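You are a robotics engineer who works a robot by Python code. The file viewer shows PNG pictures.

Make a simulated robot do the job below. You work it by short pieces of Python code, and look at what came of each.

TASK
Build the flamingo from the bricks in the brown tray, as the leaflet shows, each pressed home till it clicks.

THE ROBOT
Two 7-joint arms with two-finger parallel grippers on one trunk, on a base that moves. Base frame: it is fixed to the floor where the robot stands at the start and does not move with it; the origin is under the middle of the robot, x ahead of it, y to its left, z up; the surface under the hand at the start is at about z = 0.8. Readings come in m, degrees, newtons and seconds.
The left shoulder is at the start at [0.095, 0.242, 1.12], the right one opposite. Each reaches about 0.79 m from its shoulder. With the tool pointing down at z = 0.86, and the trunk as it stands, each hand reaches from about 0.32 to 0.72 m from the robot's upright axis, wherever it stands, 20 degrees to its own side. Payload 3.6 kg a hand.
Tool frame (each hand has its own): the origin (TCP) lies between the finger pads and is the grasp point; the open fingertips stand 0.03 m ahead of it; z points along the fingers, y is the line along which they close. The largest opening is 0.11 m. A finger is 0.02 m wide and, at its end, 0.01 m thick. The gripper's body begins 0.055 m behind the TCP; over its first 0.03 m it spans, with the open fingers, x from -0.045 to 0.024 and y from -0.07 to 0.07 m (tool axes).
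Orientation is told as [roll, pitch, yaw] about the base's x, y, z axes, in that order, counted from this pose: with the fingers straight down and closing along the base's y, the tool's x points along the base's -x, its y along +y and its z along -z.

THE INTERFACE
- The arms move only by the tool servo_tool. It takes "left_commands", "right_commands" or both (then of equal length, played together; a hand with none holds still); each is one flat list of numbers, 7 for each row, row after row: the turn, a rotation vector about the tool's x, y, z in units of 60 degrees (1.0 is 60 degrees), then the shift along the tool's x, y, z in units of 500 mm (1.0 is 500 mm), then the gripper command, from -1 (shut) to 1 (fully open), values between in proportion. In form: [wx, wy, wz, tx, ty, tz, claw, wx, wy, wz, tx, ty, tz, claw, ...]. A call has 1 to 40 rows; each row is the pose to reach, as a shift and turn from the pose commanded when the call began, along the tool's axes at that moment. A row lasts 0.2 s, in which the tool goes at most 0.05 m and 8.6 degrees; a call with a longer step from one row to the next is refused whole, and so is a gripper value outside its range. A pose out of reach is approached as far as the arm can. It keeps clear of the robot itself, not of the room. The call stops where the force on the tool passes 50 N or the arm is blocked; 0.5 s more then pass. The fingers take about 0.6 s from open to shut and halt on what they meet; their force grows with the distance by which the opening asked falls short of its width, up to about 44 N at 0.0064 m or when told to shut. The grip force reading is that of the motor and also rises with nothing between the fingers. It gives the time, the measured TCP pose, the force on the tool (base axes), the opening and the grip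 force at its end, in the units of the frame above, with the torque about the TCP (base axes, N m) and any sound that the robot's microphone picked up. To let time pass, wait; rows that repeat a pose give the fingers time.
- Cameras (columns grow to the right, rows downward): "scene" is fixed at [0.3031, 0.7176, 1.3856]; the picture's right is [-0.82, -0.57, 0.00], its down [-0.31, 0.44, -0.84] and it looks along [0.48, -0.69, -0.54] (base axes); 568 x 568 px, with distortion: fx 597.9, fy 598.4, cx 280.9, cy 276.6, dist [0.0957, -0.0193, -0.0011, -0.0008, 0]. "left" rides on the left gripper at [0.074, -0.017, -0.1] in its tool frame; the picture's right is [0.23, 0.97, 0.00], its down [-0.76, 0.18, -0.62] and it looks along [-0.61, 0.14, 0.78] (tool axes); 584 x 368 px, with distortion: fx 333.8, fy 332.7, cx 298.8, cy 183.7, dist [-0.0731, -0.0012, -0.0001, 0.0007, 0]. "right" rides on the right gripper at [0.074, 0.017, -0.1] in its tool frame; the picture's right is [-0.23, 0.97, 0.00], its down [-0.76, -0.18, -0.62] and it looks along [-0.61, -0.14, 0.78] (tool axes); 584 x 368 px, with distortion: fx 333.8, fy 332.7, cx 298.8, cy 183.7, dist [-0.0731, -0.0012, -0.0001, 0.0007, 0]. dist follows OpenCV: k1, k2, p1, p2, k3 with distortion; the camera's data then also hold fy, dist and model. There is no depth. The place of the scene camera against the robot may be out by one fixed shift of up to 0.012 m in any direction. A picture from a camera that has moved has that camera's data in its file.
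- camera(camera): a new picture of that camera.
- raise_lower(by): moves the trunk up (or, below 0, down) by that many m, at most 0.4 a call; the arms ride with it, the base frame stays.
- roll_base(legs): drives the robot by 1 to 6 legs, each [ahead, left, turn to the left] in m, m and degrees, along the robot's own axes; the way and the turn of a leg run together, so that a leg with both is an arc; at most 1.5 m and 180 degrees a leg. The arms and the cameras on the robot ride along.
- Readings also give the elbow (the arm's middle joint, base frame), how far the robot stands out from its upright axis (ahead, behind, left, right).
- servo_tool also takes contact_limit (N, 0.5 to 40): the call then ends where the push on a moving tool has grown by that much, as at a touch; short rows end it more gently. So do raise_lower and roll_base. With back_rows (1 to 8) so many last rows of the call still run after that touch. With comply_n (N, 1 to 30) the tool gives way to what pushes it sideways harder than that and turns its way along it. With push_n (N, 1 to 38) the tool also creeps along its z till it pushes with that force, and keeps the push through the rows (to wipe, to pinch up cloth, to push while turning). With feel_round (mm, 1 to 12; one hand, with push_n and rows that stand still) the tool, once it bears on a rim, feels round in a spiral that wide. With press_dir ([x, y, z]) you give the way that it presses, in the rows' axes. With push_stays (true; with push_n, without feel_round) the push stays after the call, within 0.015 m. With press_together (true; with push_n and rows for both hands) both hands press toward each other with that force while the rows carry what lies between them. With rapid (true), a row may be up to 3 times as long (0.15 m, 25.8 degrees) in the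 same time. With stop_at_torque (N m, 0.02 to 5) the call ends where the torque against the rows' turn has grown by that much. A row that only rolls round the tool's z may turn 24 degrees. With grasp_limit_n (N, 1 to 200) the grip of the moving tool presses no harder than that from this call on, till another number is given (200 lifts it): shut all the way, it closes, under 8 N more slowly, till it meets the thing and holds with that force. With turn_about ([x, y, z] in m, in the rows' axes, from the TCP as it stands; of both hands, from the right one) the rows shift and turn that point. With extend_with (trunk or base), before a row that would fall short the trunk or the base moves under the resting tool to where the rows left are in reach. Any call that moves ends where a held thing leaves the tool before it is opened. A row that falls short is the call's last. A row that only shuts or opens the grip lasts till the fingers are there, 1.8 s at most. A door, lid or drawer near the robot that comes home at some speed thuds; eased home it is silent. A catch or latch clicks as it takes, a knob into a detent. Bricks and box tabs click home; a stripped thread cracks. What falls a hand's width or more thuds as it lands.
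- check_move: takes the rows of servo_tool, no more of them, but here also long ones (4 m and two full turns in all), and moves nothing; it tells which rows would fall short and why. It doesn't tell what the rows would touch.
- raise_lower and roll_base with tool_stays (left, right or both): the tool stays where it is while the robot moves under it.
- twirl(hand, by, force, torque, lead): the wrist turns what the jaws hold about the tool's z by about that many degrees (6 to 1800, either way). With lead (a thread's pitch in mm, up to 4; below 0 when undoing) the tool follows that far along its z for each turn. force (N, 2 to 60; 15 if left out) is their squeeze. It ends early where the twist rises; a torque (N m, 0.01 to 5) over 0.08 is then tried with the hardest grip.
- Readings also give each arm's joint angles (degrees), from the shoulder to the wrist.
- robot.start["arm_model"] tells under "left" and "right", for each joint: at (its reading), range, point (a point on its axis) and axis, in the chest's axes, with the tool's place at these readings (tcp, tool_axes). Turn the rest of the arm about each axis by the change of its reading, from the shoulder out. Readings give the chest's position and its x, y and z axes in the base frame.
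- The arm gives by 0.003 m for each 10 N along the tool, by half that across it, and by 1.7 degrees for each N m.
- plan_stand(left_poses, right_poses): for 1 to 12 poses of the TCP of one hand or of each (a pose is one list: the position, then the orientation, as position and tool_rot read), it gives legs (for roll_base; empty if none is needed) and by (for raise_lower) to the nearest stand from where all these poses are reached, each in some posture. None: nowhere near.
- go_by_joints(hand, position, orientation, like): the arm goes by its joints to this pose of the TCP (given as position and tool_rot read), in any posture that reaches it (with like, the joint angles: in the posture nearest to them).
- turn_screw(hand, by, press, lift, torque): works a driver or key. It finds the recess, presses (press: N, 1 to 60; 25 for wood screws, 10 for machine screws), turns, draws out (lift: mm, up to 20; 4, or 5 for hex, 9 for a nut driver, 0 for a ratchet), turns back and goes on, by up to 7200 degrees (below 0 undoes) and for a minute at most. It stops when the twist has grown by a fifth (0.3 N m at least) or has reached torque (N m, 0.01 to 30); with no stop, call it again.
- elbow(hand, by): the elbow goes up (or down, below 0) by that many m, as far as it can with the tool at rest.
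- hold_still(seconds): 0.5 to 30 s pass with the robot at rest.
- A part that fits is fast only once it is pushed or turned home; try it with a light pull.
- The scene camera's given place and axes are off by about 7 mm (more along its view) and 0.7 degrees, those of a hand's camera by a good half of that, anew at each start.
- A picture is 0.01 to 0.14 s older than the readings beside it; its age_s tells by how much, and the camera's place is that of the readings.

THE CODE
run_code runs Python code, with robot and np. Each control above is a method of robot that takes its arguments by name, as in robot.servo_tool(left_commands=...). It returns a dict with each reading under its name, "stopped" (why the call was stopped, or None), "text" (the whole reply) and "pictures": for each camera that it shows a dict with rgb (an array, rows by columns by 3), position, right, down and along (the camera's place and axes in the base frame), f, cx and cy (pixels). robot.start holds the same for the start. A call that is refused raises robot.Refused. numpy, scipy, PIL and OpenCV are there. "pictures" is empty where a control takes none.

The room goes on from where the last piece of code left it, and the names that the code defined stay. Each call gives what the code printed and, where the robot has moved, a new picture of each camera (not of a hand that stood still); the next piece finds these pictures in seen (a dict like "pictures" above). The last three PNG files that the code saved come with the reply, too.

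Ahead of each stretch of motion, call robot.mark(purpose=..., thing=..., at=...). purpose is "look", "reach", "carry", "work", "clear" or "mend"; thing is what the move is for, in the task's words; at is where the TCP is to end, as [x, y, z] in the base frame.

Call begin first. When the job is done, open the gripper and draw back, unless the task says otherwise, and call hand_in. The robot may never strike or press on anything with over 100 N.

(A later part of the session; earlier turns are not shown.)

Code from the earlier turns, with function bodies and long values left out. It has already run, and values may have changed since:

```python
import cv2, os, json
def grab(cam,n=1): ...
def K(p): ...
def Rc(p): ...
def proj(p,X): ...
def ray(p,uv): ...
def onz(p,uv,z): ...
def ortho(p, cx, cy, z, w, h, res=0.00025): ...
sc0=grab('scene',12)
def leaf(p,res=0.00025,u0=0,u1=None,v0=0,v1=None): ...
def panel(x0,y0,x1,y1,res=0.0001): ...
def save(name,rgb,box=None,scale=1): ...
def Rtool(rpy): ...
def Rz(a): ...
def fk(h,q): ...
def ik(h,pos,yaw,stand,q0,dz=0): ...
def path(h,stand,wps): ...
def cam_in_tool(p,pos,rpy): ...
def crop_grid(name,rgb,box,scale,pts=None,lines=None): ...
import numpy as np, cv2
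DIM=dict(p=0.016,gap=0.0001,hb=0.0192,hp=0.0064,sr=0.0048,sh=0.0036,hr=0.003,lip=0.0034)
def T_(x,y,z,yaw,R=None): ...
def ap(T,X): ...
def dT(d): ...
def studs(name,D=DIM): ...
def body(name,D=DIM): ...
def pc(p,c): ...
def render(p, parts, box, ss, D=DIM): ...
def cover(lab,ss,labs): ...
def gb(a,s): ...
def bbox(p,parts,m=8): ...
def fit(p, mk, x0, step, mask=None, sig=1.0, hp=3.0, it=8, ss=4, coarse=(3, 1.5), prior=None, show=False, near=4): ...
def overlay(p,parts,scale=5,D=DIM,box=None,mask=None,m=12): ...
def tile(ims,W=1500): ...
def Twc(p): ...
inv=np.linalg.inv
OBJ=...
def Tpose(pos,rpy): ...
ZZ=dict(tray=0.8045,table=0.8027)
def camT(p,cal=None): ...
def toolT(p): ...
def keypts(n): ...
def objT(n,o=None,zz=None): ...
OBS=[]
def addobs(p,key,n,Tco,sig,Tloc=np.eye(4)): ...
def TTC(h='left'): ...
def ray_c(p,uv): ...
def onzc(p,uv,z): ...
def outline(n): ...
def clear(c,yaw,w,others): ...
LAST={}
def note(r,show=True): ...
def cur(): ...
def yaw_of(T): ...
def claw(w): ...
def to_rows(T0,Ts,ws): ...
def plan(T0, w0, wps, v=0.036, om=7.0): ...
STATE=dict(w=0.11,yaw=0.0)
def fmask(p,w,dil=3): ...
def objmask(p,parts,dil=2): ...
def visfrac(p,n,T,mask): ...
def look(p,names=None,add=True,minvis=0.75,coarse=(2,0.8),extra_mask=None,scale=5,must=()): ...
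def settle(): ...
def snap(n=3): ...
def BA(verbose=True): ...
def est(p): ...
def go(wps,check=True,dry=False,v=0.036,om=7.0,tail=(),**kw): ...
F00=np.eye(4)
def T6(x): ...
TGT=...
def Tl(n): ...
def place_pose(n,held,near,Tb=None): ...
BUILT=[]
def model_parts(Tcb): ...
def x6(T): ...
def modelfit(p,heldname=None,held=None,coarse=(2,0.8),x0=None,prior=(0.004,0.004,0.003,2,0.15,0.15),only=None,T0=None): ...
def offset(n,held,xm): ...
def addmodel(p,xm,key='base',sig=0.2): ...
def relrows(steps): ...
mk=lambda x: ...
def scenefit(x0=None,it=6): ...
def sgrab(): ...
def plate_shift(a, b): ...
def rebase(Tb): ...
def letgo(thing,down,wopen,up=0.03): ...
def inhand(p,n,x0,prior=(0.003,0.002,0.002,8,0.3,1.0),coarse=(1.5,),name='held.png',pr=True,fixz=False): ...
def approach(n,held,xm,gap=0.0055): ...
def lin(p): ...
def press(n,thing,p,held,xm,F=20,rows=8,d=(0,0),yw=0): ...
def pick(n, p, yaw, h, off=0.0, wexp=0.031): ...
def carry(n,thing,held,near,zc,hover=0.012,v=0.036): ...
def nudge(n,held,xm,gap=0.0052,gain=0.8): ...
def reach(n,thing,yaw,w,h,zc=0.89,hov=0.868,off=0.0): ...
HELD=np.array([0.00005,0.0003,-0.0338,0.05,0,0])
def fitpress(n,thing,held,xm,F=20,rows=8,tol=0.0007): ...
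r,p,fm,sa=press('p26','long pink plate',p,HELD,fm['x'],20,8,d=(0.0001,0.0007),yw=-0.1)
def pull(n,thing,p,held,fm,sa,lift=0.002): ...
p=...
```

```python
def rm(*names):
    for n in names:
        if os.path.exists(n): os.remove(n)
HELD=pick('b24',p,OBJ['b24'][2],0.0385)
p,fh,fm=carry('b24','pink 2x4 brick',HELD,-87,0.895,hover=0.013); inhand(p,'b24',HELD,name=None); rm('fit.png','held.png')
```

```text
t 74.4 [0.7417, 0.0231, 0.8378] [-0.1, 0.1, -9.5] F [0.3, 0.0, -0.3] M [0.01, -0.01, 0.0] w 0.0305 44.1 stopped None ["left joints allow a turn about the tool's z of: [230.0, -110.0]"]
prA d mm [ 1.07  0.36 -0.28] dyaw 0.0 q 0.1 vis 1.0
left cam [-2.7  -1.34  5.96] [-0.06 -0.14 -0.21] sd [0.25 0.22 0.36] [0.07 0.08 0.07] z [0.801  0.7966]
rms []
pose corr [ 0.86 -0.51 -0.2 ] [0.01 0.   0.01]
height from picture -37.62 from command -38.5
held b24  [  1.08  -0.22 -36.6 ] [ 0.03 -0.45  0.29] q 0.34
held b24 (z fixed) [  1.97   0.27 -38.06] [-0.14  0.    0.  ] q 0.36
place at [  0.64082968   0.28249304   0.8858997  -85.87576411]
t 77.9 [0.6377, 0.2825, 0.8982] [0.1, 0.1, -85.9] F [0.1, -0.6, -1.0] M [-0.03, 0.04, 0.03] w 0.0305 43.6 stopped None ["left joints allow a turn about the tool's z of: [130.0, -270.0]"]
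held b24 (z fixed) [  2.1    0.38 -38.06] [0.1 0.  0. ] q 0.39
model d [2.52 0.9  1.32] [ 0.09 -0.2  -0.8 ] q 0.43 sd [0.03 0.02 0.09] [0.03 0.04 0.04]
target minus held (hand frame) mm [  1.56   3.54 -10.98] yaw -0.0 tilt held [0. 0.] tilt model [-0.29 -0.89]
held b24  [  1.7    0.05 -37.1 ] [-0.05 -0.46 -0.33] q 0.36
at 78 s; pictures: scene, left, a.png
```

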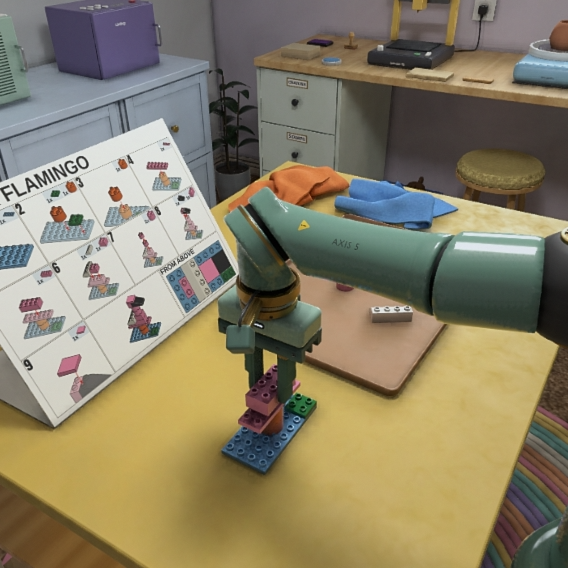

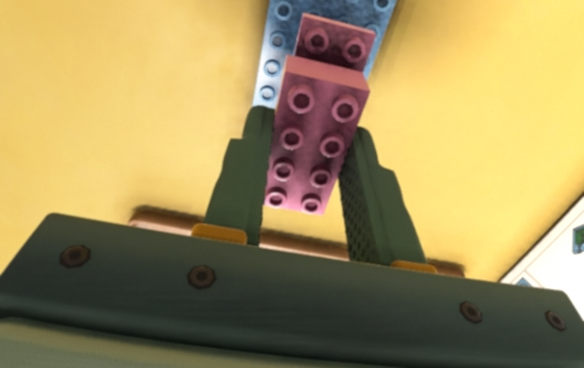

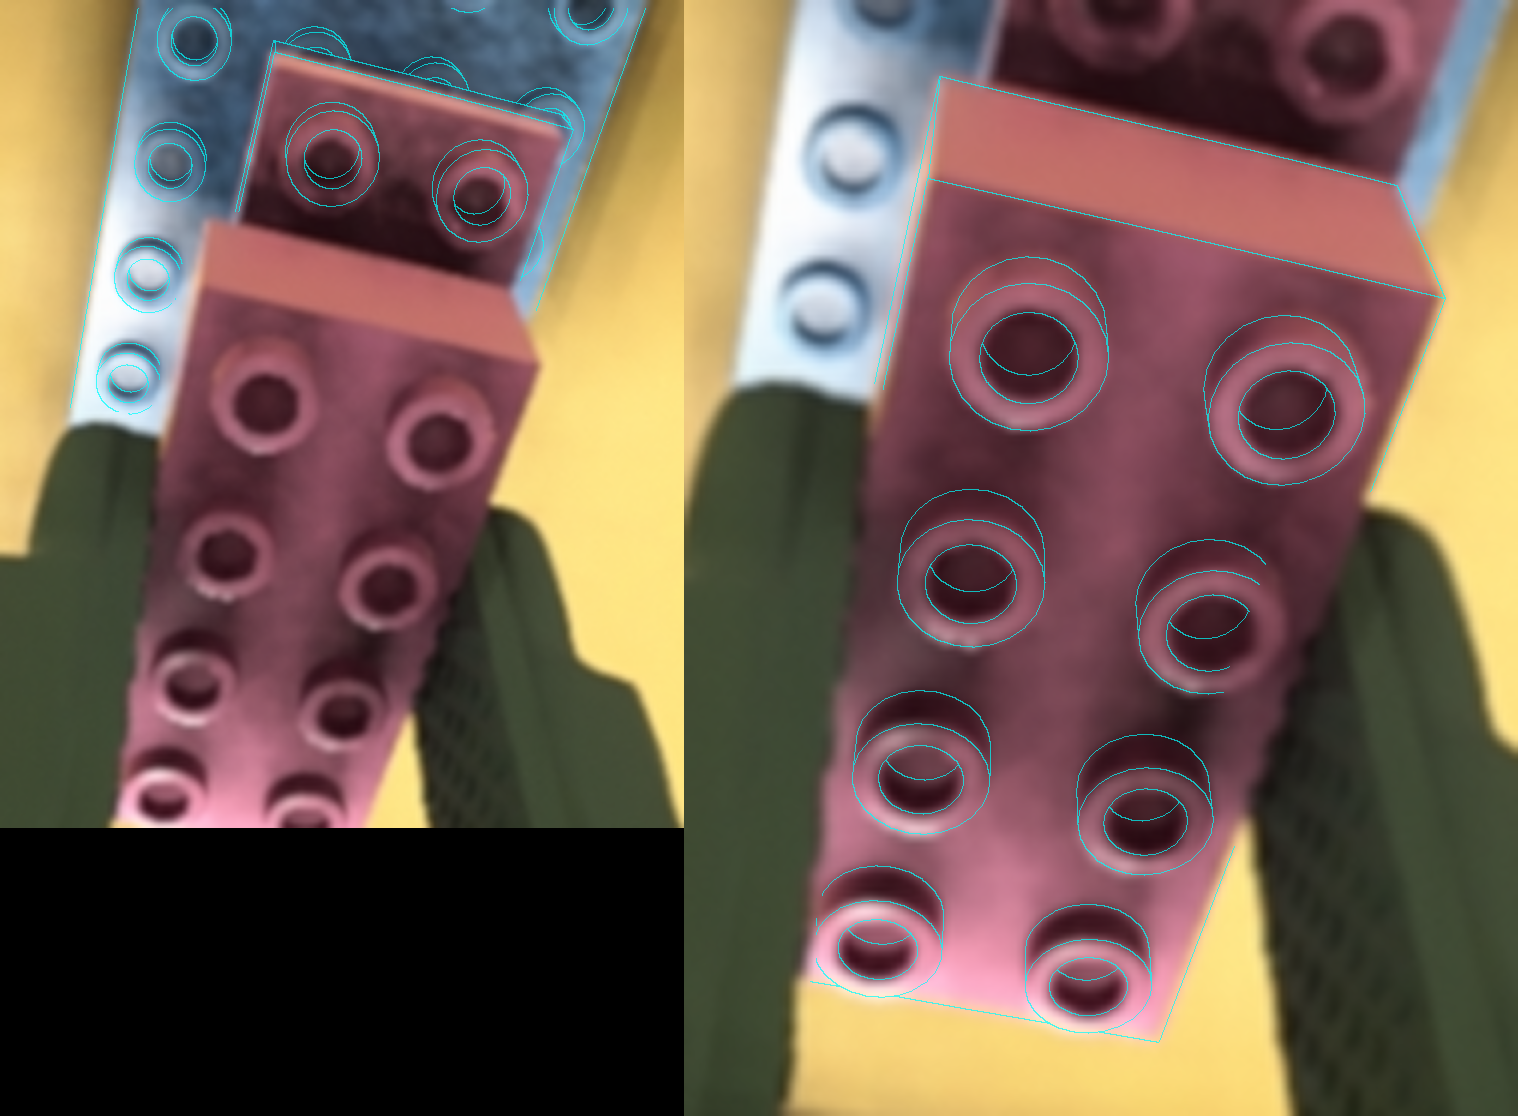

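```python
def modelfit(p,heldname=None,held=None,coarse=(2,0.8),x0=None,free_tilt=True,pr=True):
    Cj=inv(TTC())@F00; Th=est(p)@F00
    m=p['mask'].copy()
    if heldname: m&=objmask(p,[(heldname,Cj@T6(held))],3)
    xr=x6(inv(Th)@objT('base')); x0=xr if x0 is None else np.r_[x0[:4],xr[4:]]
    mk4=lambda x:(model_parts(Cj@T6(np.r_[x,xr[4:]])),DIM)
    st=[1.2e-4,1.2e-4,1.5e-4,0.1]
    best=None
    for dx in ([0] if len(coarse)<2 else [0,0.001,-0.001]):
        xs=x0[:4]+[dx,0,0,0] if best is None else best0+[dx,0,0,0]
        f=fit(p,mk4,xs,st,mask=m,sig=1.05,coarse=coarse if best is None else (),prior=(0.004,0.004,0.003,2),near=3,ss=3,it=6)
        if best is None: best0=f['x'].copy()
        if best is None or f['q']<best['q']-0.003: best=f
    x=np.r_[best['x'],xr[4:]]; q4=best['q']; f=best
    mk=lambda x:(model_parts(Cj@T6(x)),DIM)
    if free_tilt:
        f=fit(p,mk,x,st+[0.15,0.15],mask=m,sig=1.05,coarse=(),prior=(0.004,0.004,0.003,2,0.04,0.04),near=3,ss=3,it=5); x=f['x']
    f['x']=x; d=x-x0
    if pr: print('model d',np.round(d[:3]*1e3,2),np.round(d[3:],2),'q',round(q4,2),round(f['q'],2))
    f['im']=overlay(p,mk(x)[0],4,mask=m,m=5); f['m']=m
    return f
HELD=np.array([0.0015,0.0002,-0.0371,0.0,0,0])
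fh=inhand(p,'b24',HELD,name=None,fixz=True); HELD=fh['x']
fm=modelfit(p,'b24',HELD); offset('b24',HELD,fm['x']); save('a.png',fm['im'])
```

```text
held b24 (z fixed) [  1.56   0.23 -37.1 ] [0.08 0.   0.  ] q 0.36
model d [ 2.94  1.05 -0.07] [ 0.13 -0.16  0.12] q 0.33 0.31
target minus held (hand frame) mm [  3.34   3.81 -13.32] yaw 0.05 tilt held [0. 0.] tilt model [-0.25  0.03]
at 78 s; pictures: a.png
```

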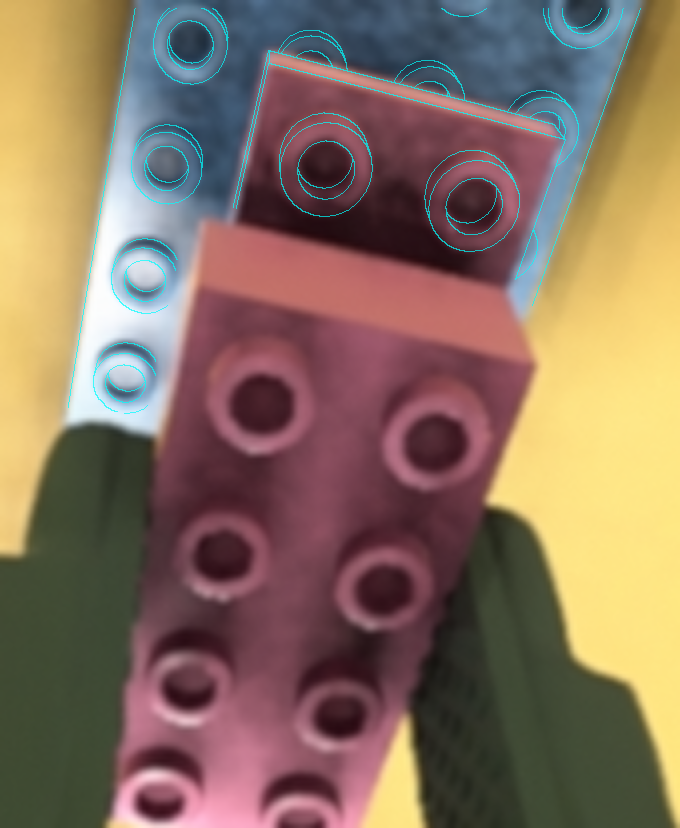

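```python
def fitpress(n,thing,held,xm,F=20,rows=8,tol=0.001):
    p,fm=approach(n,held,xm,gap=0.0065)
    d,yw=offset(n,held,fm['x'])
    if 0.0025>np.abs(d[:2]).max()>tol: p,fm=nudge(n,held,fm['x']); d,yw=offset(n,held,fm['x'])
    if np.abs(d[:2]).max()>0.0011 or abs(yw)>1.0:
        print('NOT ALIGNED'); save('a.png',fm['im']); return None,p,fm,None
    return press(n,thing,p,held,fm['x'],F,rows,d=d[:2]*0.7,yw=yw*0.7)
r,p,fm,sa=fitpress('b24','pink 2x4 brick',HELD,fm['x'],F=28)
```

```text
target minus held (hand frame) mm [  3.34   3.81 -13.32] yaw 0.05 tilt held [0. 0.] tilt model [-0.25  0.03]
t 78.7 [0.6434, 0.2783, 0.8914] [0.1, 0.1, -85.9] F [-0.2, -0.6, -1.0] M [0.02, 0.02, 0.02] w 0.0305 44.6 stopped None ["left joints allow a turn about the tool's z of: [130.0, -270.0]"]
model d [-0.07 -0.57 -0.39] [-0.24 -0.08 -0.01] q 0.35 0.34
target minus held (hand frame) mm [-0.13 -0.5  -6.89] yaw -0.24 tilt held [0. 0.] tilt model [-0.33 -0.04]
target minus held (hand frame) mm [-0.13 -0.5  -6.89] yaw -0.24 tilt held [0. 0.] tilt model [-0.33 -0.04]
target minus held (hand frame) mm [-0.13 -0.5  -6.89] yaw -0.24 tilt held [0. 0.] tilt model [-0.33 -0.04]
t 80.5 [0.6428, 0.2793, 0.8854] [0.2, 0.3, -85.7] F [-1.5, 2.6, 25.3] M [0.07, 0.22, -0.01] w 0.0305 43.5 stopped None ['left_mean force: [-0.32, 2.52, 21.93]', "left joints allow a turn about the tool's z of: [130.0, -270.0]", 'heard: click']
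held b24 (z fixed) [  1.55   0.26 -37.1 ] [0.02 0.   0.  ] q 0.34
model d [ 0.3   0.67 -0.64] [ 0.21 -0.08  0.2 ] q 0.35 0.34
target minus held (hand frame) mm [ 0.15  0.12 -0.64] yaw 0.03 tilt held [0. 0.] tilt model [-0.31 -0.07]
at 81 s; pictures: scene, left, a.png
```

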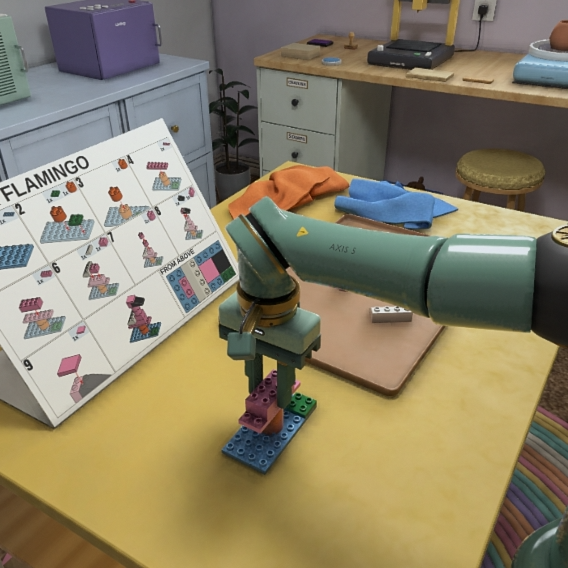

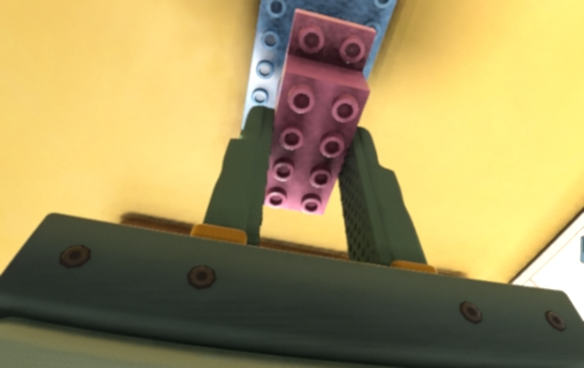

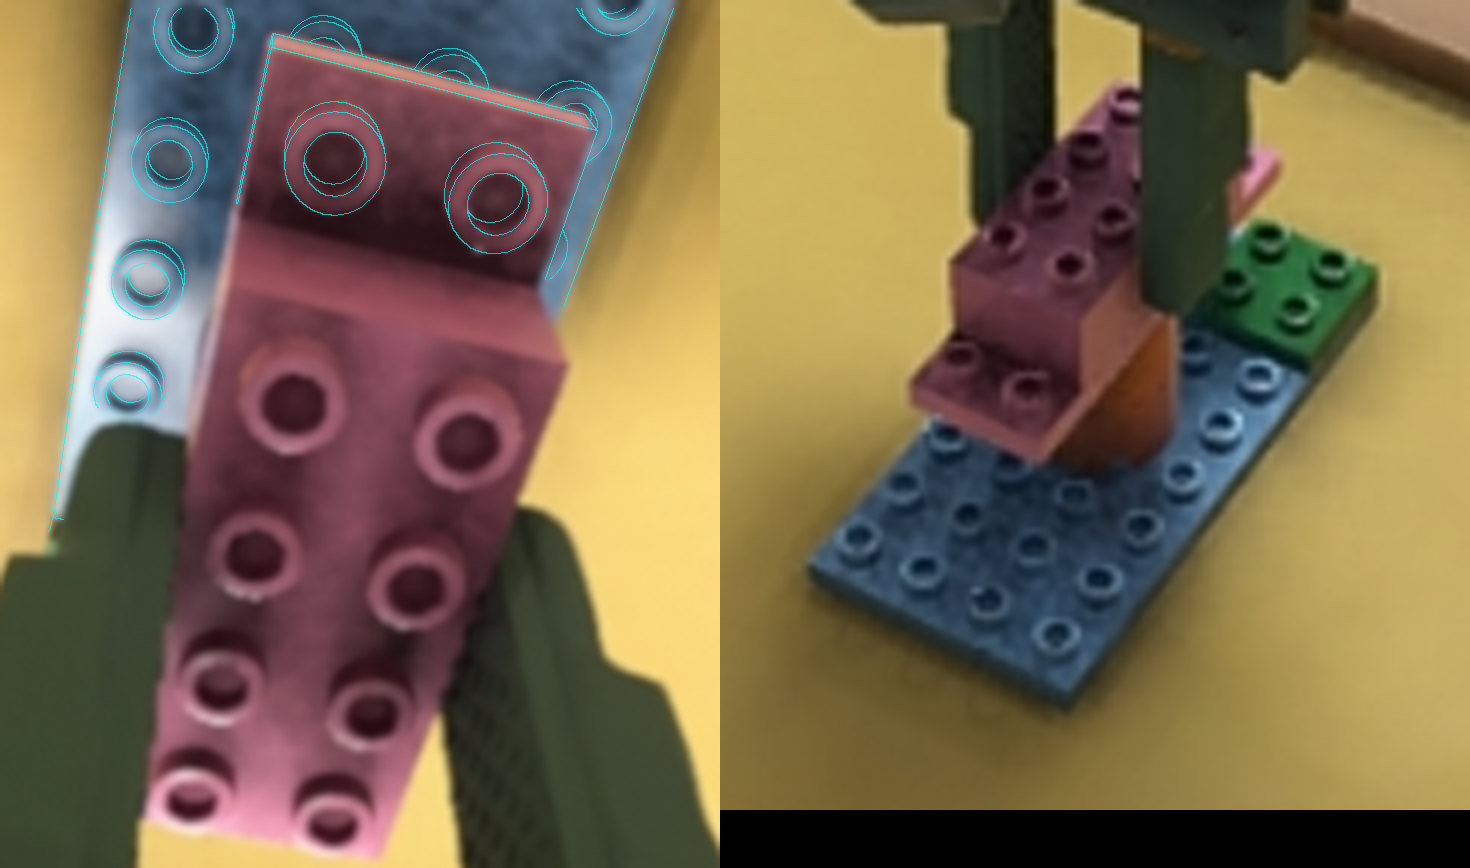

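```python
if pull('b24','pink 2x4 brick',p,HELD,fm,sa,lift=0.0025):
    letgo('pink 2x4 brick',0.002,0.044,up=0.028)
    p=reach('b22','pink 2x2 brick',OBJ['b22'][2]-90,0.044,0.0385,zc=0.895)
```

```text
t 81.5 [0.6431, 0.2786, 0.888] [0.2, 0.1, -85.8] F [0.8, -0.4, -0.9] M [0.03, 0.01, -0.01] w 0.0305 44.1 stopped None ["left joints allow a turn about the tool's z of: [130.0, -270.0]"]
model d [-0.17  0.14  0.11] [ 0.1  -0.15  0.1 ] q 0.36 0.35
plate shift px [-0.32 -1.04] up mm 1.85 cc 0.91
holds
t 83.2 [0.6428, 0.2791, 0.9142] [0.2, 0.2, -85.8] F [0.1, -0.6, -0.2] M [0.01, -0.01, 0.01] w 0.0445 0.1 stopped None ["left joints allow a turn about the tool's z of: [150.0, -270.0]"]
t 86.9 [0.6701, -0.2053, 0.8691] [0.1, 0.0, -75.0] F [-0.6, 1.4, -0.7] M [-0.04, -0.03, 0.02] w 0.0445 0.0 stopped None ["left joints allow a turn about the tool's z of: [220.0, -130.0]"]
black d mm [ 1.35 -2.15 -0.95] dyaw -0.24 q 0.2 vis 0.67
b22 d mm [ 0.06 -2.05 -0.78] dyaw -0.28 q 0.21 vis 1.0
left cam [-2.76 -1.39  5.91] [-0.07 -0.12 -0.23] sd [0.25 0.22 0.37] [0.07 0.08 0.07] z [0.801  0.7967]
rms []
pose corr [ 1.77  0.26 -0.35] [ 0.03 -0.05 -0.28]
[ 0.67195895 -0.20424537  0.86831341] [np.float64(0.6709168603857739), np.float64(-0.20654810355545086), np.float64(14.96626635111786)]
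at 87 s; pictures: scene, left, fit.png
```

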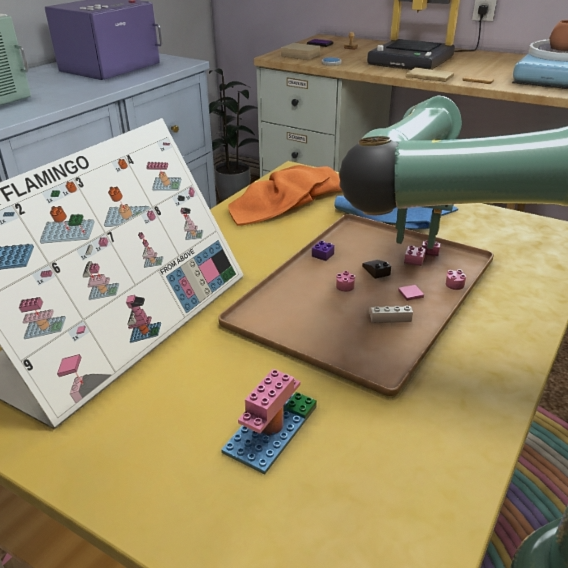

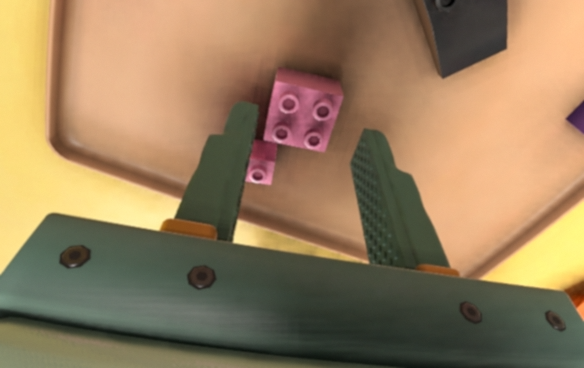

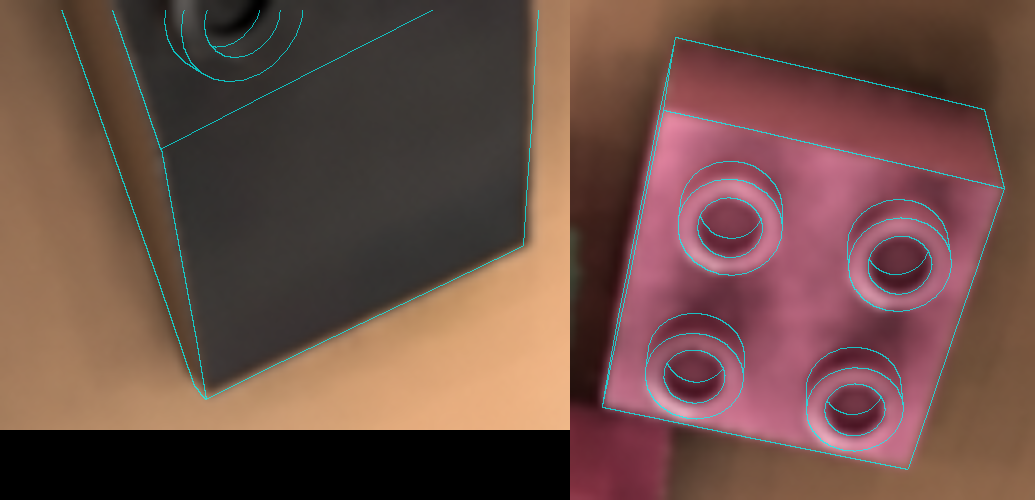

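```python
for o in OBS:
    if o['key']=='black' and o['p']['cam']!='scene': o['sig']=1.5
_addobs=addobs
def addobs(p,key,n,Tco,sig,Tloc=np.eye(4)): _addobs(p,key,n,Tco,1.5 if n=='black' else (0.7 if n in('tile','white') else sig),Tloc)
BA()
HELD=pick('b22',p,OBJ['b22'][2]-90,0.0385); HELD[2]+=0.0005
p,fh,fm=carry('b22','pink 2x2 brick',HELD,-87,0.90,hover=0.013); inhand(p,'b22',HELD,name=None); rm('fit.png','held.png')
```

```text
left cam [-2.71 -1.38  5.91] [-0.07 -0.14 -0.22] sd [0.25 0.22 0.37] [0.07 0.08 0.07] z [0.801  0.7967]
rms []
pose corr [ 1.53  0.41 -0.12] [ 0.02 -0.03 -0.07]
t 88.7 [0.6688, -0.2078, 0.8403] [0.1, 0.0, -75.0] F [-0.3, 0.2, 1.7] M [-0.03, 0.07, -0.01] w 0.0303 44.2 stopped None ["left joints allow a turn about the tool's z of: [220.0, -130.0]"]
black d mm [-2.59 -1.09  5.37] dyaw 0.9 q 0.48 vis 0.76
left cam [-2.71 -1.38  5.91] [-0.07 -0.14 -0.22] sd [0.25 0.22 0.37] [0.07 0.08 0.07] z [0.801  0.7967]
rms []
height from picture -39.77 from command -38.5
held b22  [  0.08   0.31 -39.06] [89.72 -0.14 -0.05] q 0.25
held b22 (z fixed) [  0.08   0.3  -39.13] [89.77  0.    0.  ] q 0.26
place at [  0.6450812    0.26061564   0.90568816 -85.5961566 ]
t 92.8 [0.6442, 0.2627, 0.9195] [0.0, 0.4, -85.6] F [1.0, -0.1, 0.3] M [-0.02, -0.01, 0.0] w 0.0303 44.4 stopped None ["left joints allow a turn about the tool's z of: [160.0, -270.0]"]
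held b22 (z fixed) [ -0.23   0.29 -38.63] [89.93  0.    0.  ] q 0.45
model d [-0.95 -0.53 -0.79] [-0.19 -0.01 -0.09] q 0.28 0.28
target minus held (hand frame) mm [  0.52  -0.76 -13.9 ] yaw -0.31 tilt held [0. 0.] tilt model [ 0.03 -0.42]
held b22  [ -0.42  -0.4  -38.31] [89.52 -0.01  1.5 ] q 0.45
at 93 s; pictures: scene, left, a.png
```

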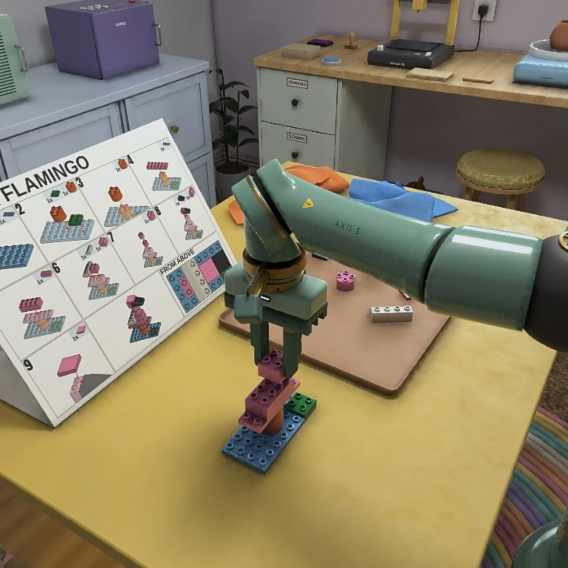

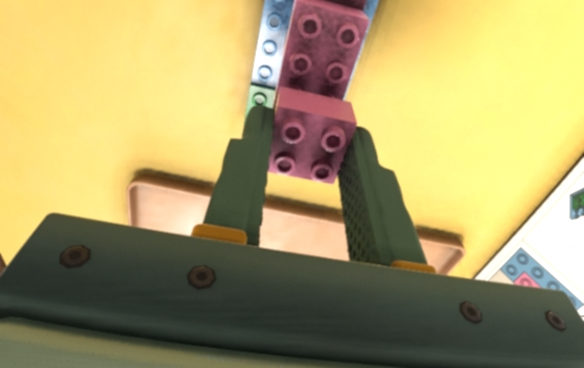

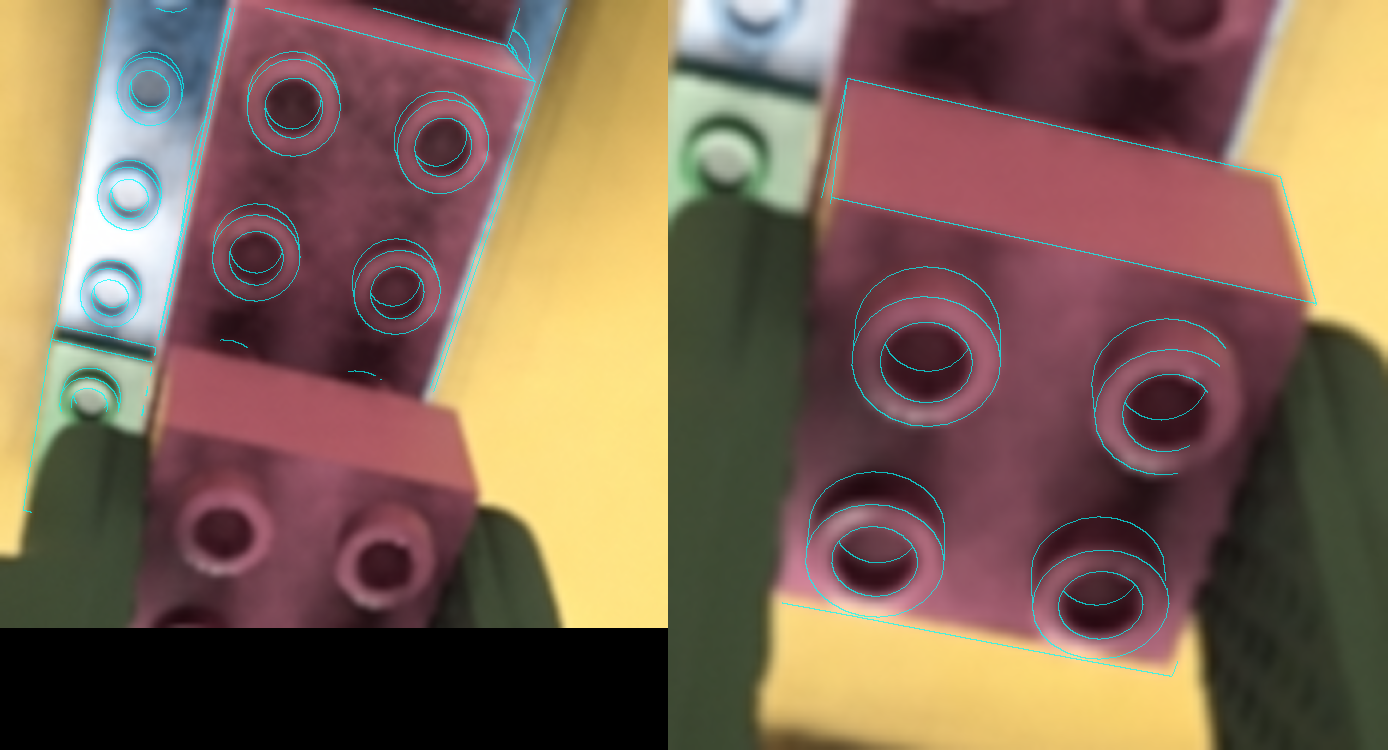

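```python
HELD=fh['x'].copy(); HELD[3]=90
r,p,fm,sa=fitpress('b22','pink 2x2 brick',HELD,fm['x'],F=17)
```

```text
target minus held (hand frame) mm [  0.52  -0.76 -13.9 ] yaw -0.39 tilt held [0. 0.] tilt model [ 0.03 -0.42]
t 93.4 [0.6442, 0.2618, 0.9133] [0.0, 0.3, -86.2] F [-0.1, -0.5, -0.1] M [-0.01, -0.01, 0.03] w 0.0303 44.2 stopped None ["left joints allow a turn about the tool's z of: [150.0, -270.0]"]
model d [-0.1   1.19 -0.76] [ 0.2  -0.06 -0.1 ] q 0.31 0.3
target minus held (hand frame) mm [-0.09  1.18 -7.26] yaw 0.2 tilt held [0. 0.] tilt model [ 0.08 -0.41]
target minus held (hand frame) mm [-0.09  1.18 -7.26] yaw 0.2 tilt held [0. 0.] tilt model [ 0.08 -0.41]
target minus held (hand frame) mm [-0.09  1.18 -7.26] yaw 0.2 tilt held [0. 0.] tilt model [ 0.08 -0.41]
t 94.0 [0.6435, 0.2619, 0.9114] [0.1, 0.4, -86.1] F [0.3, -0.7, -0.7] M [-0.03, 0.03, 0.0] w 0.0303 44.1 stopped None ["left joints allow a turn about the tool's z of: [150.0, -270.0]"]
model d [ 0.34 -0.65  0.01] [ 0.18  0.07 -0.1 ] q 0.32 0.32
target minus held (hand frame) mm [ 0.35 -0.33 -5.2 ] yaw 0.22 tilt held [0. 0.] tilt model [ 0.05 -0.39]
target minus held (hand frame) mm [ 0.35 -0.33 -5.2 ] yaw 0.22 tilt held [0. 0.] tilt model [ 0.05 -0.39]
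t 95.8 [0.6453, 0.261, 0.9075] [0.1, 0.5, -85.6] F [0.4, -0.3, 15.5] M [0.05, -0.06, -0.05] w 0.0303 44.5 stopped None ['left_mean force: [0.9, 0.7, 13.68]', "left joints allow a turn about the tool's z of: [150.0, -270.0]", 'heard: click']
held b22 (z fixed) [ -0.25   0.29 -38.63] [89.9  0.   0. ] q 0.45
model d [-0.39  0.3  -1.5 ] [-0.88 -0.06  0.19] q 0.33 0.32
target minus held (hand frame) mm [ 0.21  0.02 -1.56] yaw -0.57 tilt held [0. 0.] tilt model [-0.18 -0.19]
at 96 s; pictures: scene, left, a.png
```

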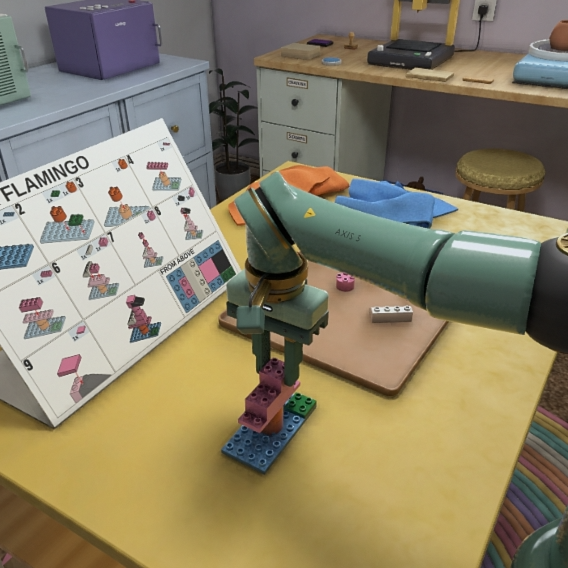

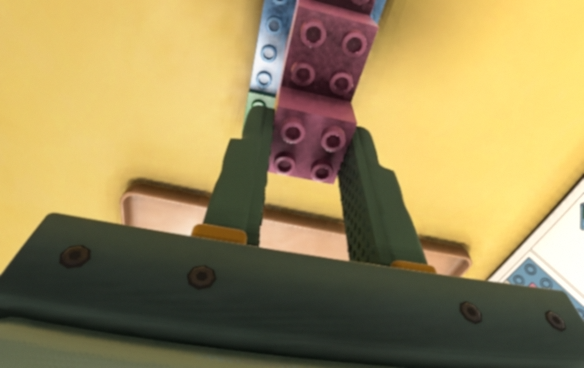

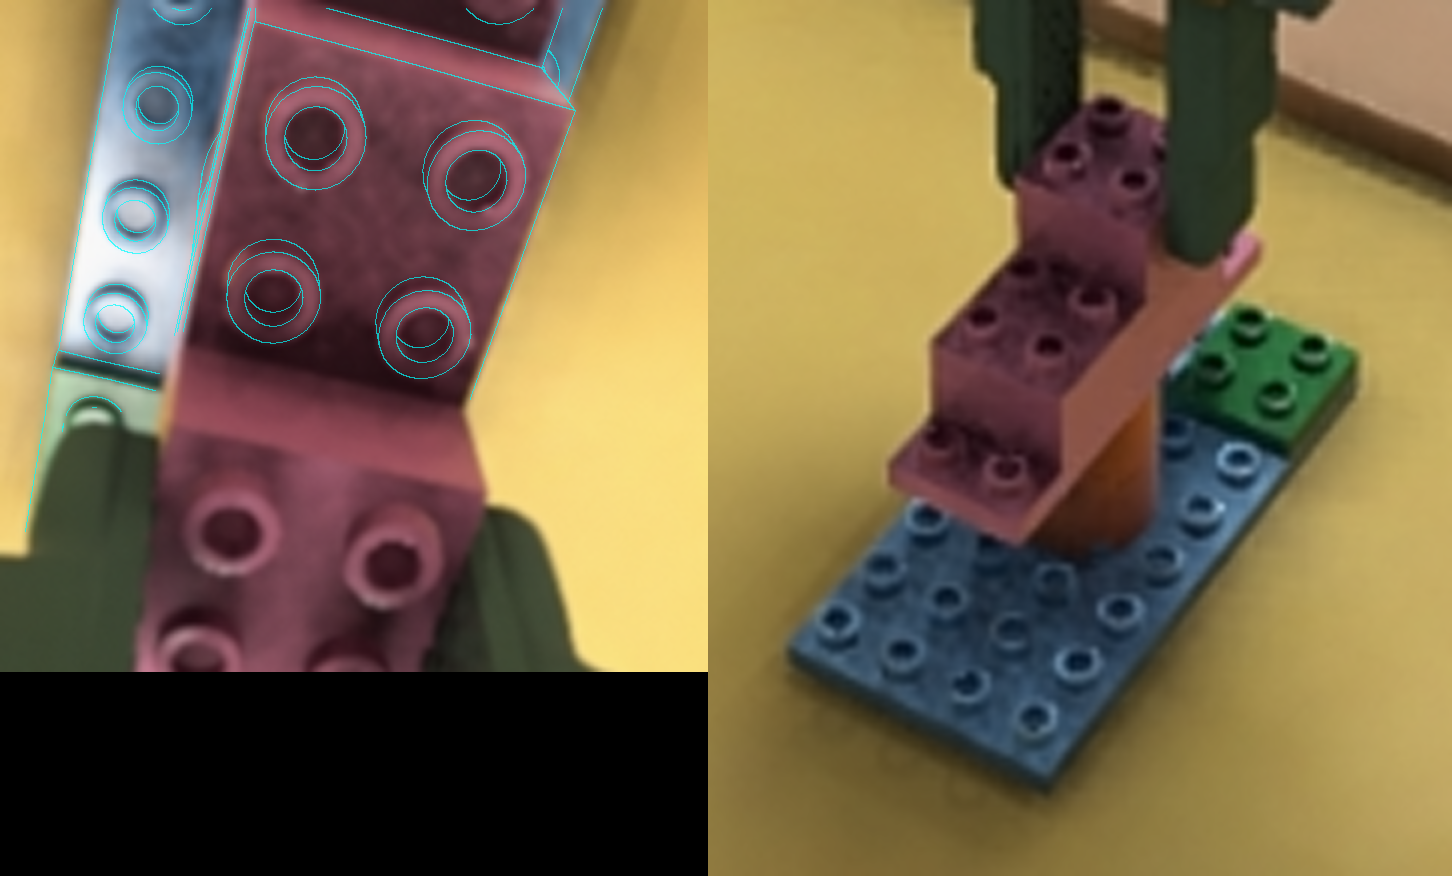

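```python
def scenecheck(names,Tnow=None,extra=(),nfr=6,name='a.png',sc=6):
    s=grab('scene',nfr); s['cam']='scene'; s.pop('ims'); Cs=inv(camT(s))
    m=np.zeros((568,568),np.uint8)
    if Tnow is not None:
        Th=Cs@Tnow; w=LAST['left_grip_width']
        def hull(xs,ys,zs): cv2.fillConvexPoly(m,cv2.convexHull(np.round(pc(s,ap(Th,[[x,y,z] for x in xs for y in ys for z in zs]))).astype(np.int32)),1)
        for sg in(-1,1): hull([-0.011,0.011],[sg*w/2,sg*(w/2+0.013)],[0.032,-0.06])
        hull([-0.05,0.03],[-0.075,0.075],[-0.05,-0.25]); hull([0.03,0.10],[-0.045,0.02],[-0.075,-0.14])
        m=cv2.dilate(m,np.ones((3,3),np.uint8))
    m=m==0; allp=BUILT+[e for e in extra if e not in BUILT]
    def mk(x):
        Tb=Cs@T_(x[0],x[1],ZZ['table'],x[2]); P=[('base',Tb,0)]
        for n in allp: P.append((n,Tb@Tl(n)@T_(0,0,x[3+names.index(n)] if n in names else 0,0),TGT[n][2]))
        P.sort(key=lambda t:(t[2],-np.linalg.norm(t[1][:3,3]))); return [t[:2] for t in P],DIM
    x0=np.r_[OBJ['base'],np.zeros(len(names))]
    f=fit(s,mk,x0,[3e-4,3e-4,0.3]+[3e-4]*len(names),mask=m,sig=0.6,coarse=(1.2,),ss=5,it=6)
    print('scene: base',np.round(f['x'][:3],4),'dz mm',{n:round(float(z*1e3),2) for n,z in zip(names,f['x'][3:])},'q',round(f['q'],2))
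    parts=mk(np.r_[f['x'][:3],np.zeros(len(names))])[0]; box=tuple(bbox(s,parts,8))
    if name: save(name,tile([overlay(s,parts,sc,mask=m,box=box),crop_grid(None,s['rgb'],box,sc)],2000))
    return f
f=scenecheck(['p26','b24','b22'],toolT(p),extra=['b22'],sc=7)
```

```text
scene: base [  0.6447   0.2788 -85.9576] dz mm {'p26': 1.14, 'b24': 0.39, 'b22': 0.25} q 0.32
at 96 s; pictures: a.png
```

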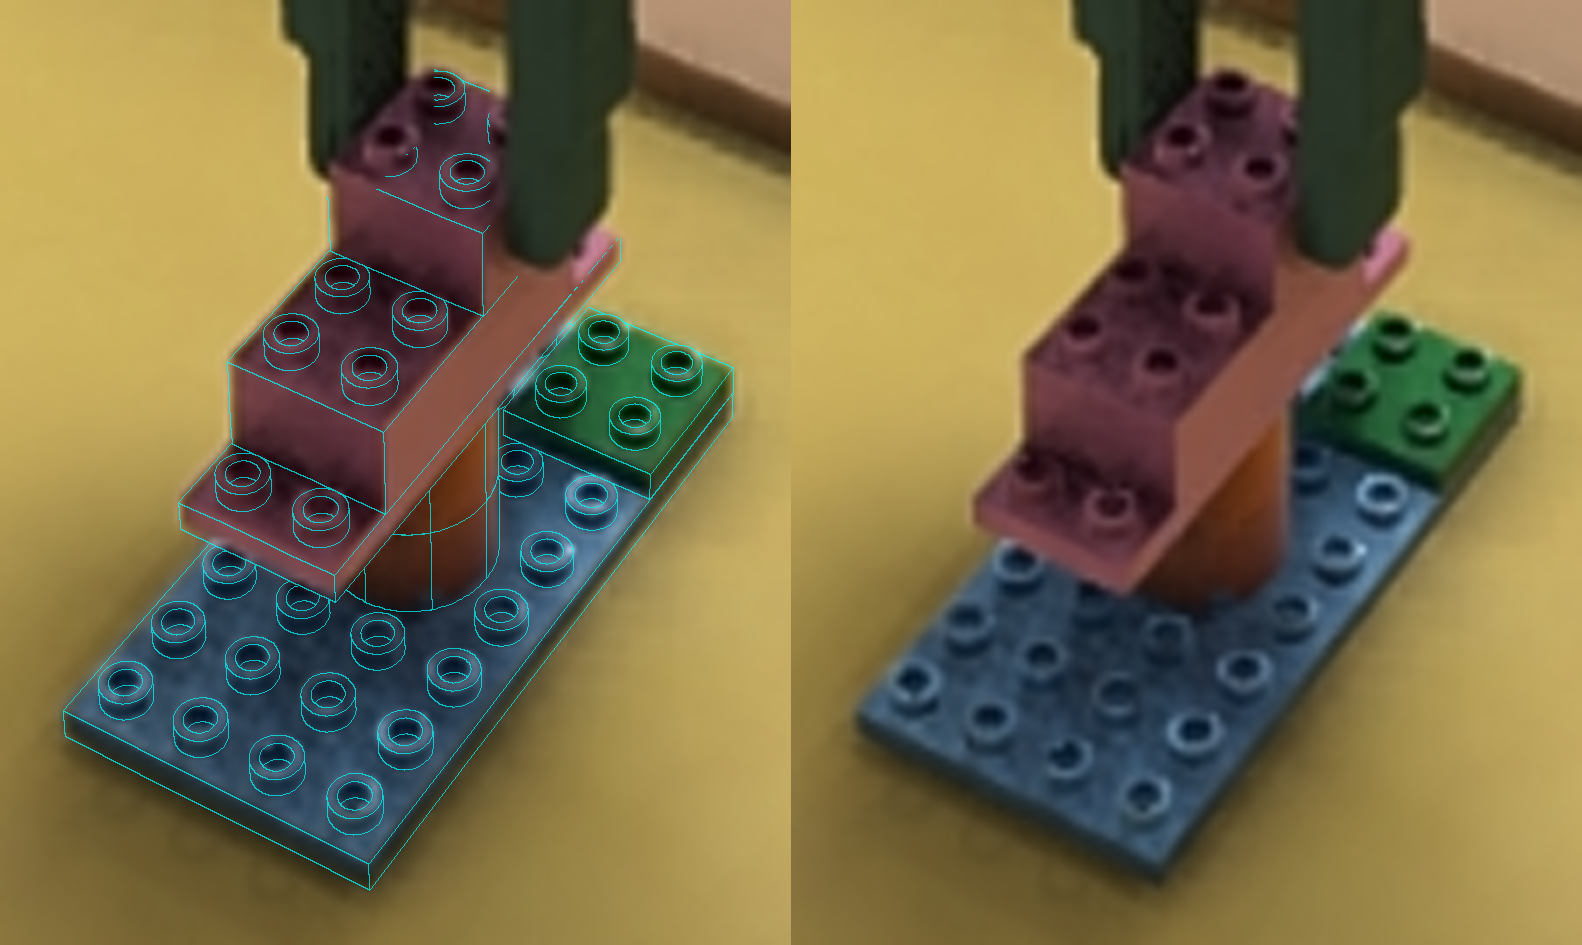

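```python
if pull('b22','pink 2x2 brick',p,HELD,fm,sa,lift=0.0025):
    letgo('pink 2x2 brick',0.002,0.046,up=0.028)
    p=reach('white','white slope',OBJ['white'][2],0.078,0.0355,zc=0.90,off=-0.001)
```

```text
t 96.7 [0.6433, 0.2626, 0.9085] [-0.2, 0.3, -85.5] F [-0.3, 0.1, -0.1] M [-0.02, 0.02, -0.03] w 0.0303 44.1 stopped None ["left joints allow a turn about the tool's z of: [150.0, -270.0]"]
model d [-0.09  0.12  0.12] [-0.13 -0.28  0.08] q 0.34 0.32
plate shift px [-0.27  0.42] up mm -0.75 cc 0.93
holds
t 98.6 [0.645, 0.2625, 0.9346] [-0.2, 0.3, -85.5] F [0.0, 0.5, -0.1] M [0.0, 0.07, 0.0] w 0.0463 0.0 stopped None ["left joints allow a turn about the tool's z of: [160.0, -260.0]"]
t 101.4 [0.6257, -0.0231, 0.8668] [0.3, 0.1, -52.1] F [-1.2, -0.2, 0.3] M [-0.02, -0.03, 0.02] w 0.0772 0.0 stopped None ["left joints allow a turn about the tool's z of: [210.0, -130.0]"]
white d mm [-0.33 -0.86  0.19] dyaw 0.17 q 0.42 vis 1.0
tile d mm [-0.41 -0.78 -1.8 ] dyaw 0.18 q 0.08 vis 0.53
left cam [-2.68 -1.46  5.87] [-0.1  -0.14 -0.24] sd [0.25 0.22 0.37] [0.07 0.08 0.07] z [0.801  0.7967]
rms []
pose corr [ 0.58  0.62 -0.85] [ 0.05 -0.1  -0.06]
[ 0.62683815 -0.02129017  0.86663791] [np.float64(0.6280032276060596), np.float64(-0.02289796591533458), np.float64(-52.03806258670745)]
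at 101 s; pictures: scene, left, fit.png
```

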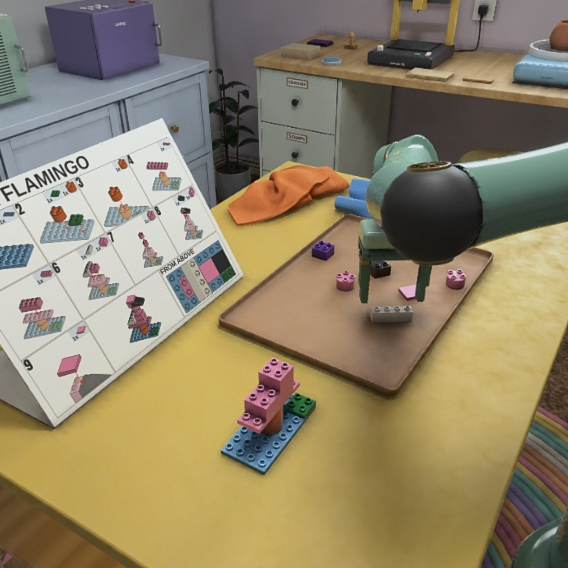

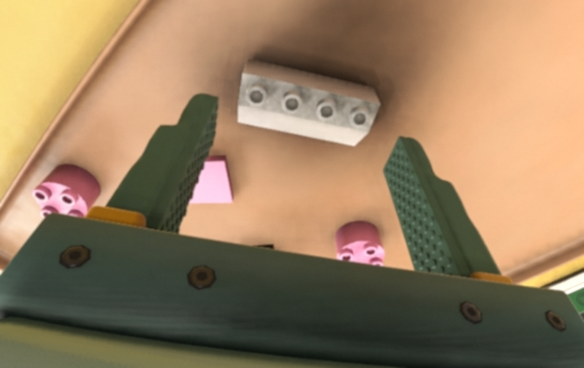

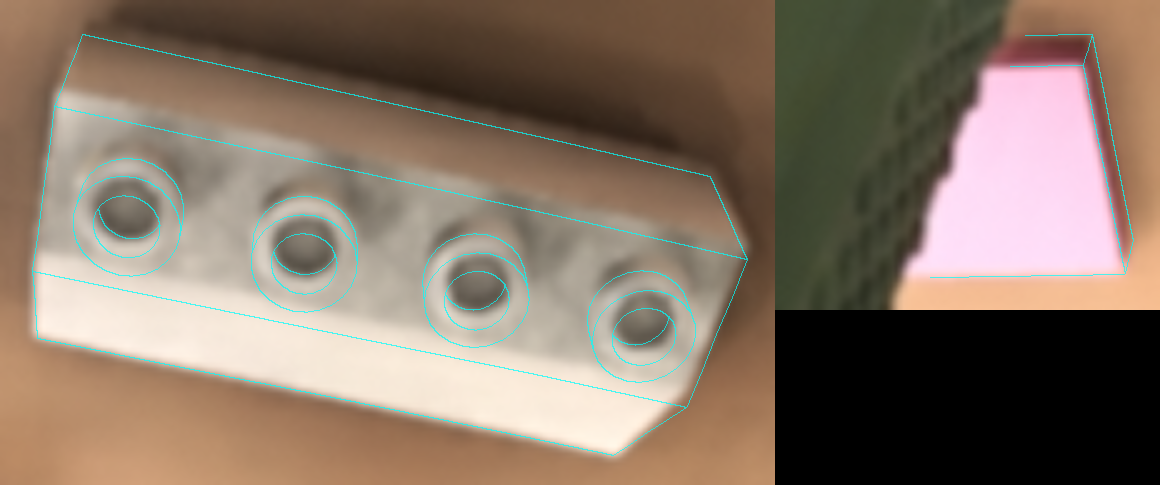

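```python
OBS[:]=[o for o in OBS if not(o.get('grp')==p['id'])]
Cj=inv(camT(p)); o=OBJ['white']; best=None
def mk(x):
    D=dict(DIM); D['lip']=x[4]; return [('white',Cj@T_(x[0],x[1],ZZ['tray']+x[3],x[2]))],D
for s_ in (-0.002,-0.0015):
  for lip in (0.0045,0.0064):
    d=Rz(o[2])@[s_,0,0]
    f=fit(p,mk,[o[0]+d[0],o[1]+d[1],o[2],0,lip],[1.2e-4,1.2e-4,0.2,1.5e-4,2e-4],mask=p['mask'],sig=1.05,coarse=(),prior=[0.003,0.003,2,0.001,0.003])
    print(np.round(f['x'],5),f['q'])
    if best is None or f['q']<best['q']: best=f
ims=[overlay(p,mk(best['x'])[0],6,mk(best['x'])[1])]
wfit=best['x']
s=sgrab(); Cs=inv(camT(s)); ob=OBJ['black']
def mk(x):
    D=dict(DIM); D['lip']=x[3]; return [('black',Cs@T_(x[0],x[1],ZZ['tray'],x[2]))],D
f=fit(sc0,mk,list(ob)+[0.005],[3e-4,3e-4,0.5,3e-4],sig=0.6,coarse=(0.8,),ss=6); print(f['x'],ob,f['q'])
ims.append(overlay(sc0,mk(f['x'])[0],12,mk(f['x'])[1],m=5)); save('a.png',tile(ims,1800))
```

```text
[  0.62683  -0.02277 -52.07216  -0.00104   0.00664] 0.17291632899500842
[  0.62681  -0.02277 -52.13049  -0.00102   0.00661] 0.16112389550568967
[  0.62686  -0.02281 -52.11721  -0.00113   0.0067 ] 0.15979986657848252
[  0.62683  -0.02277 -52.14575  -0.00102   0.00651] 0.1648917750180156
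[  0.71254624  -0.13496225 -32.97396921   0.00562666] [np.float64(0.7128376294182559), np.float64(-0.13518050996068534), np.float64(-32.20644028653942)] 0.10244367005919679
at 101 s; pictures: a.png
```

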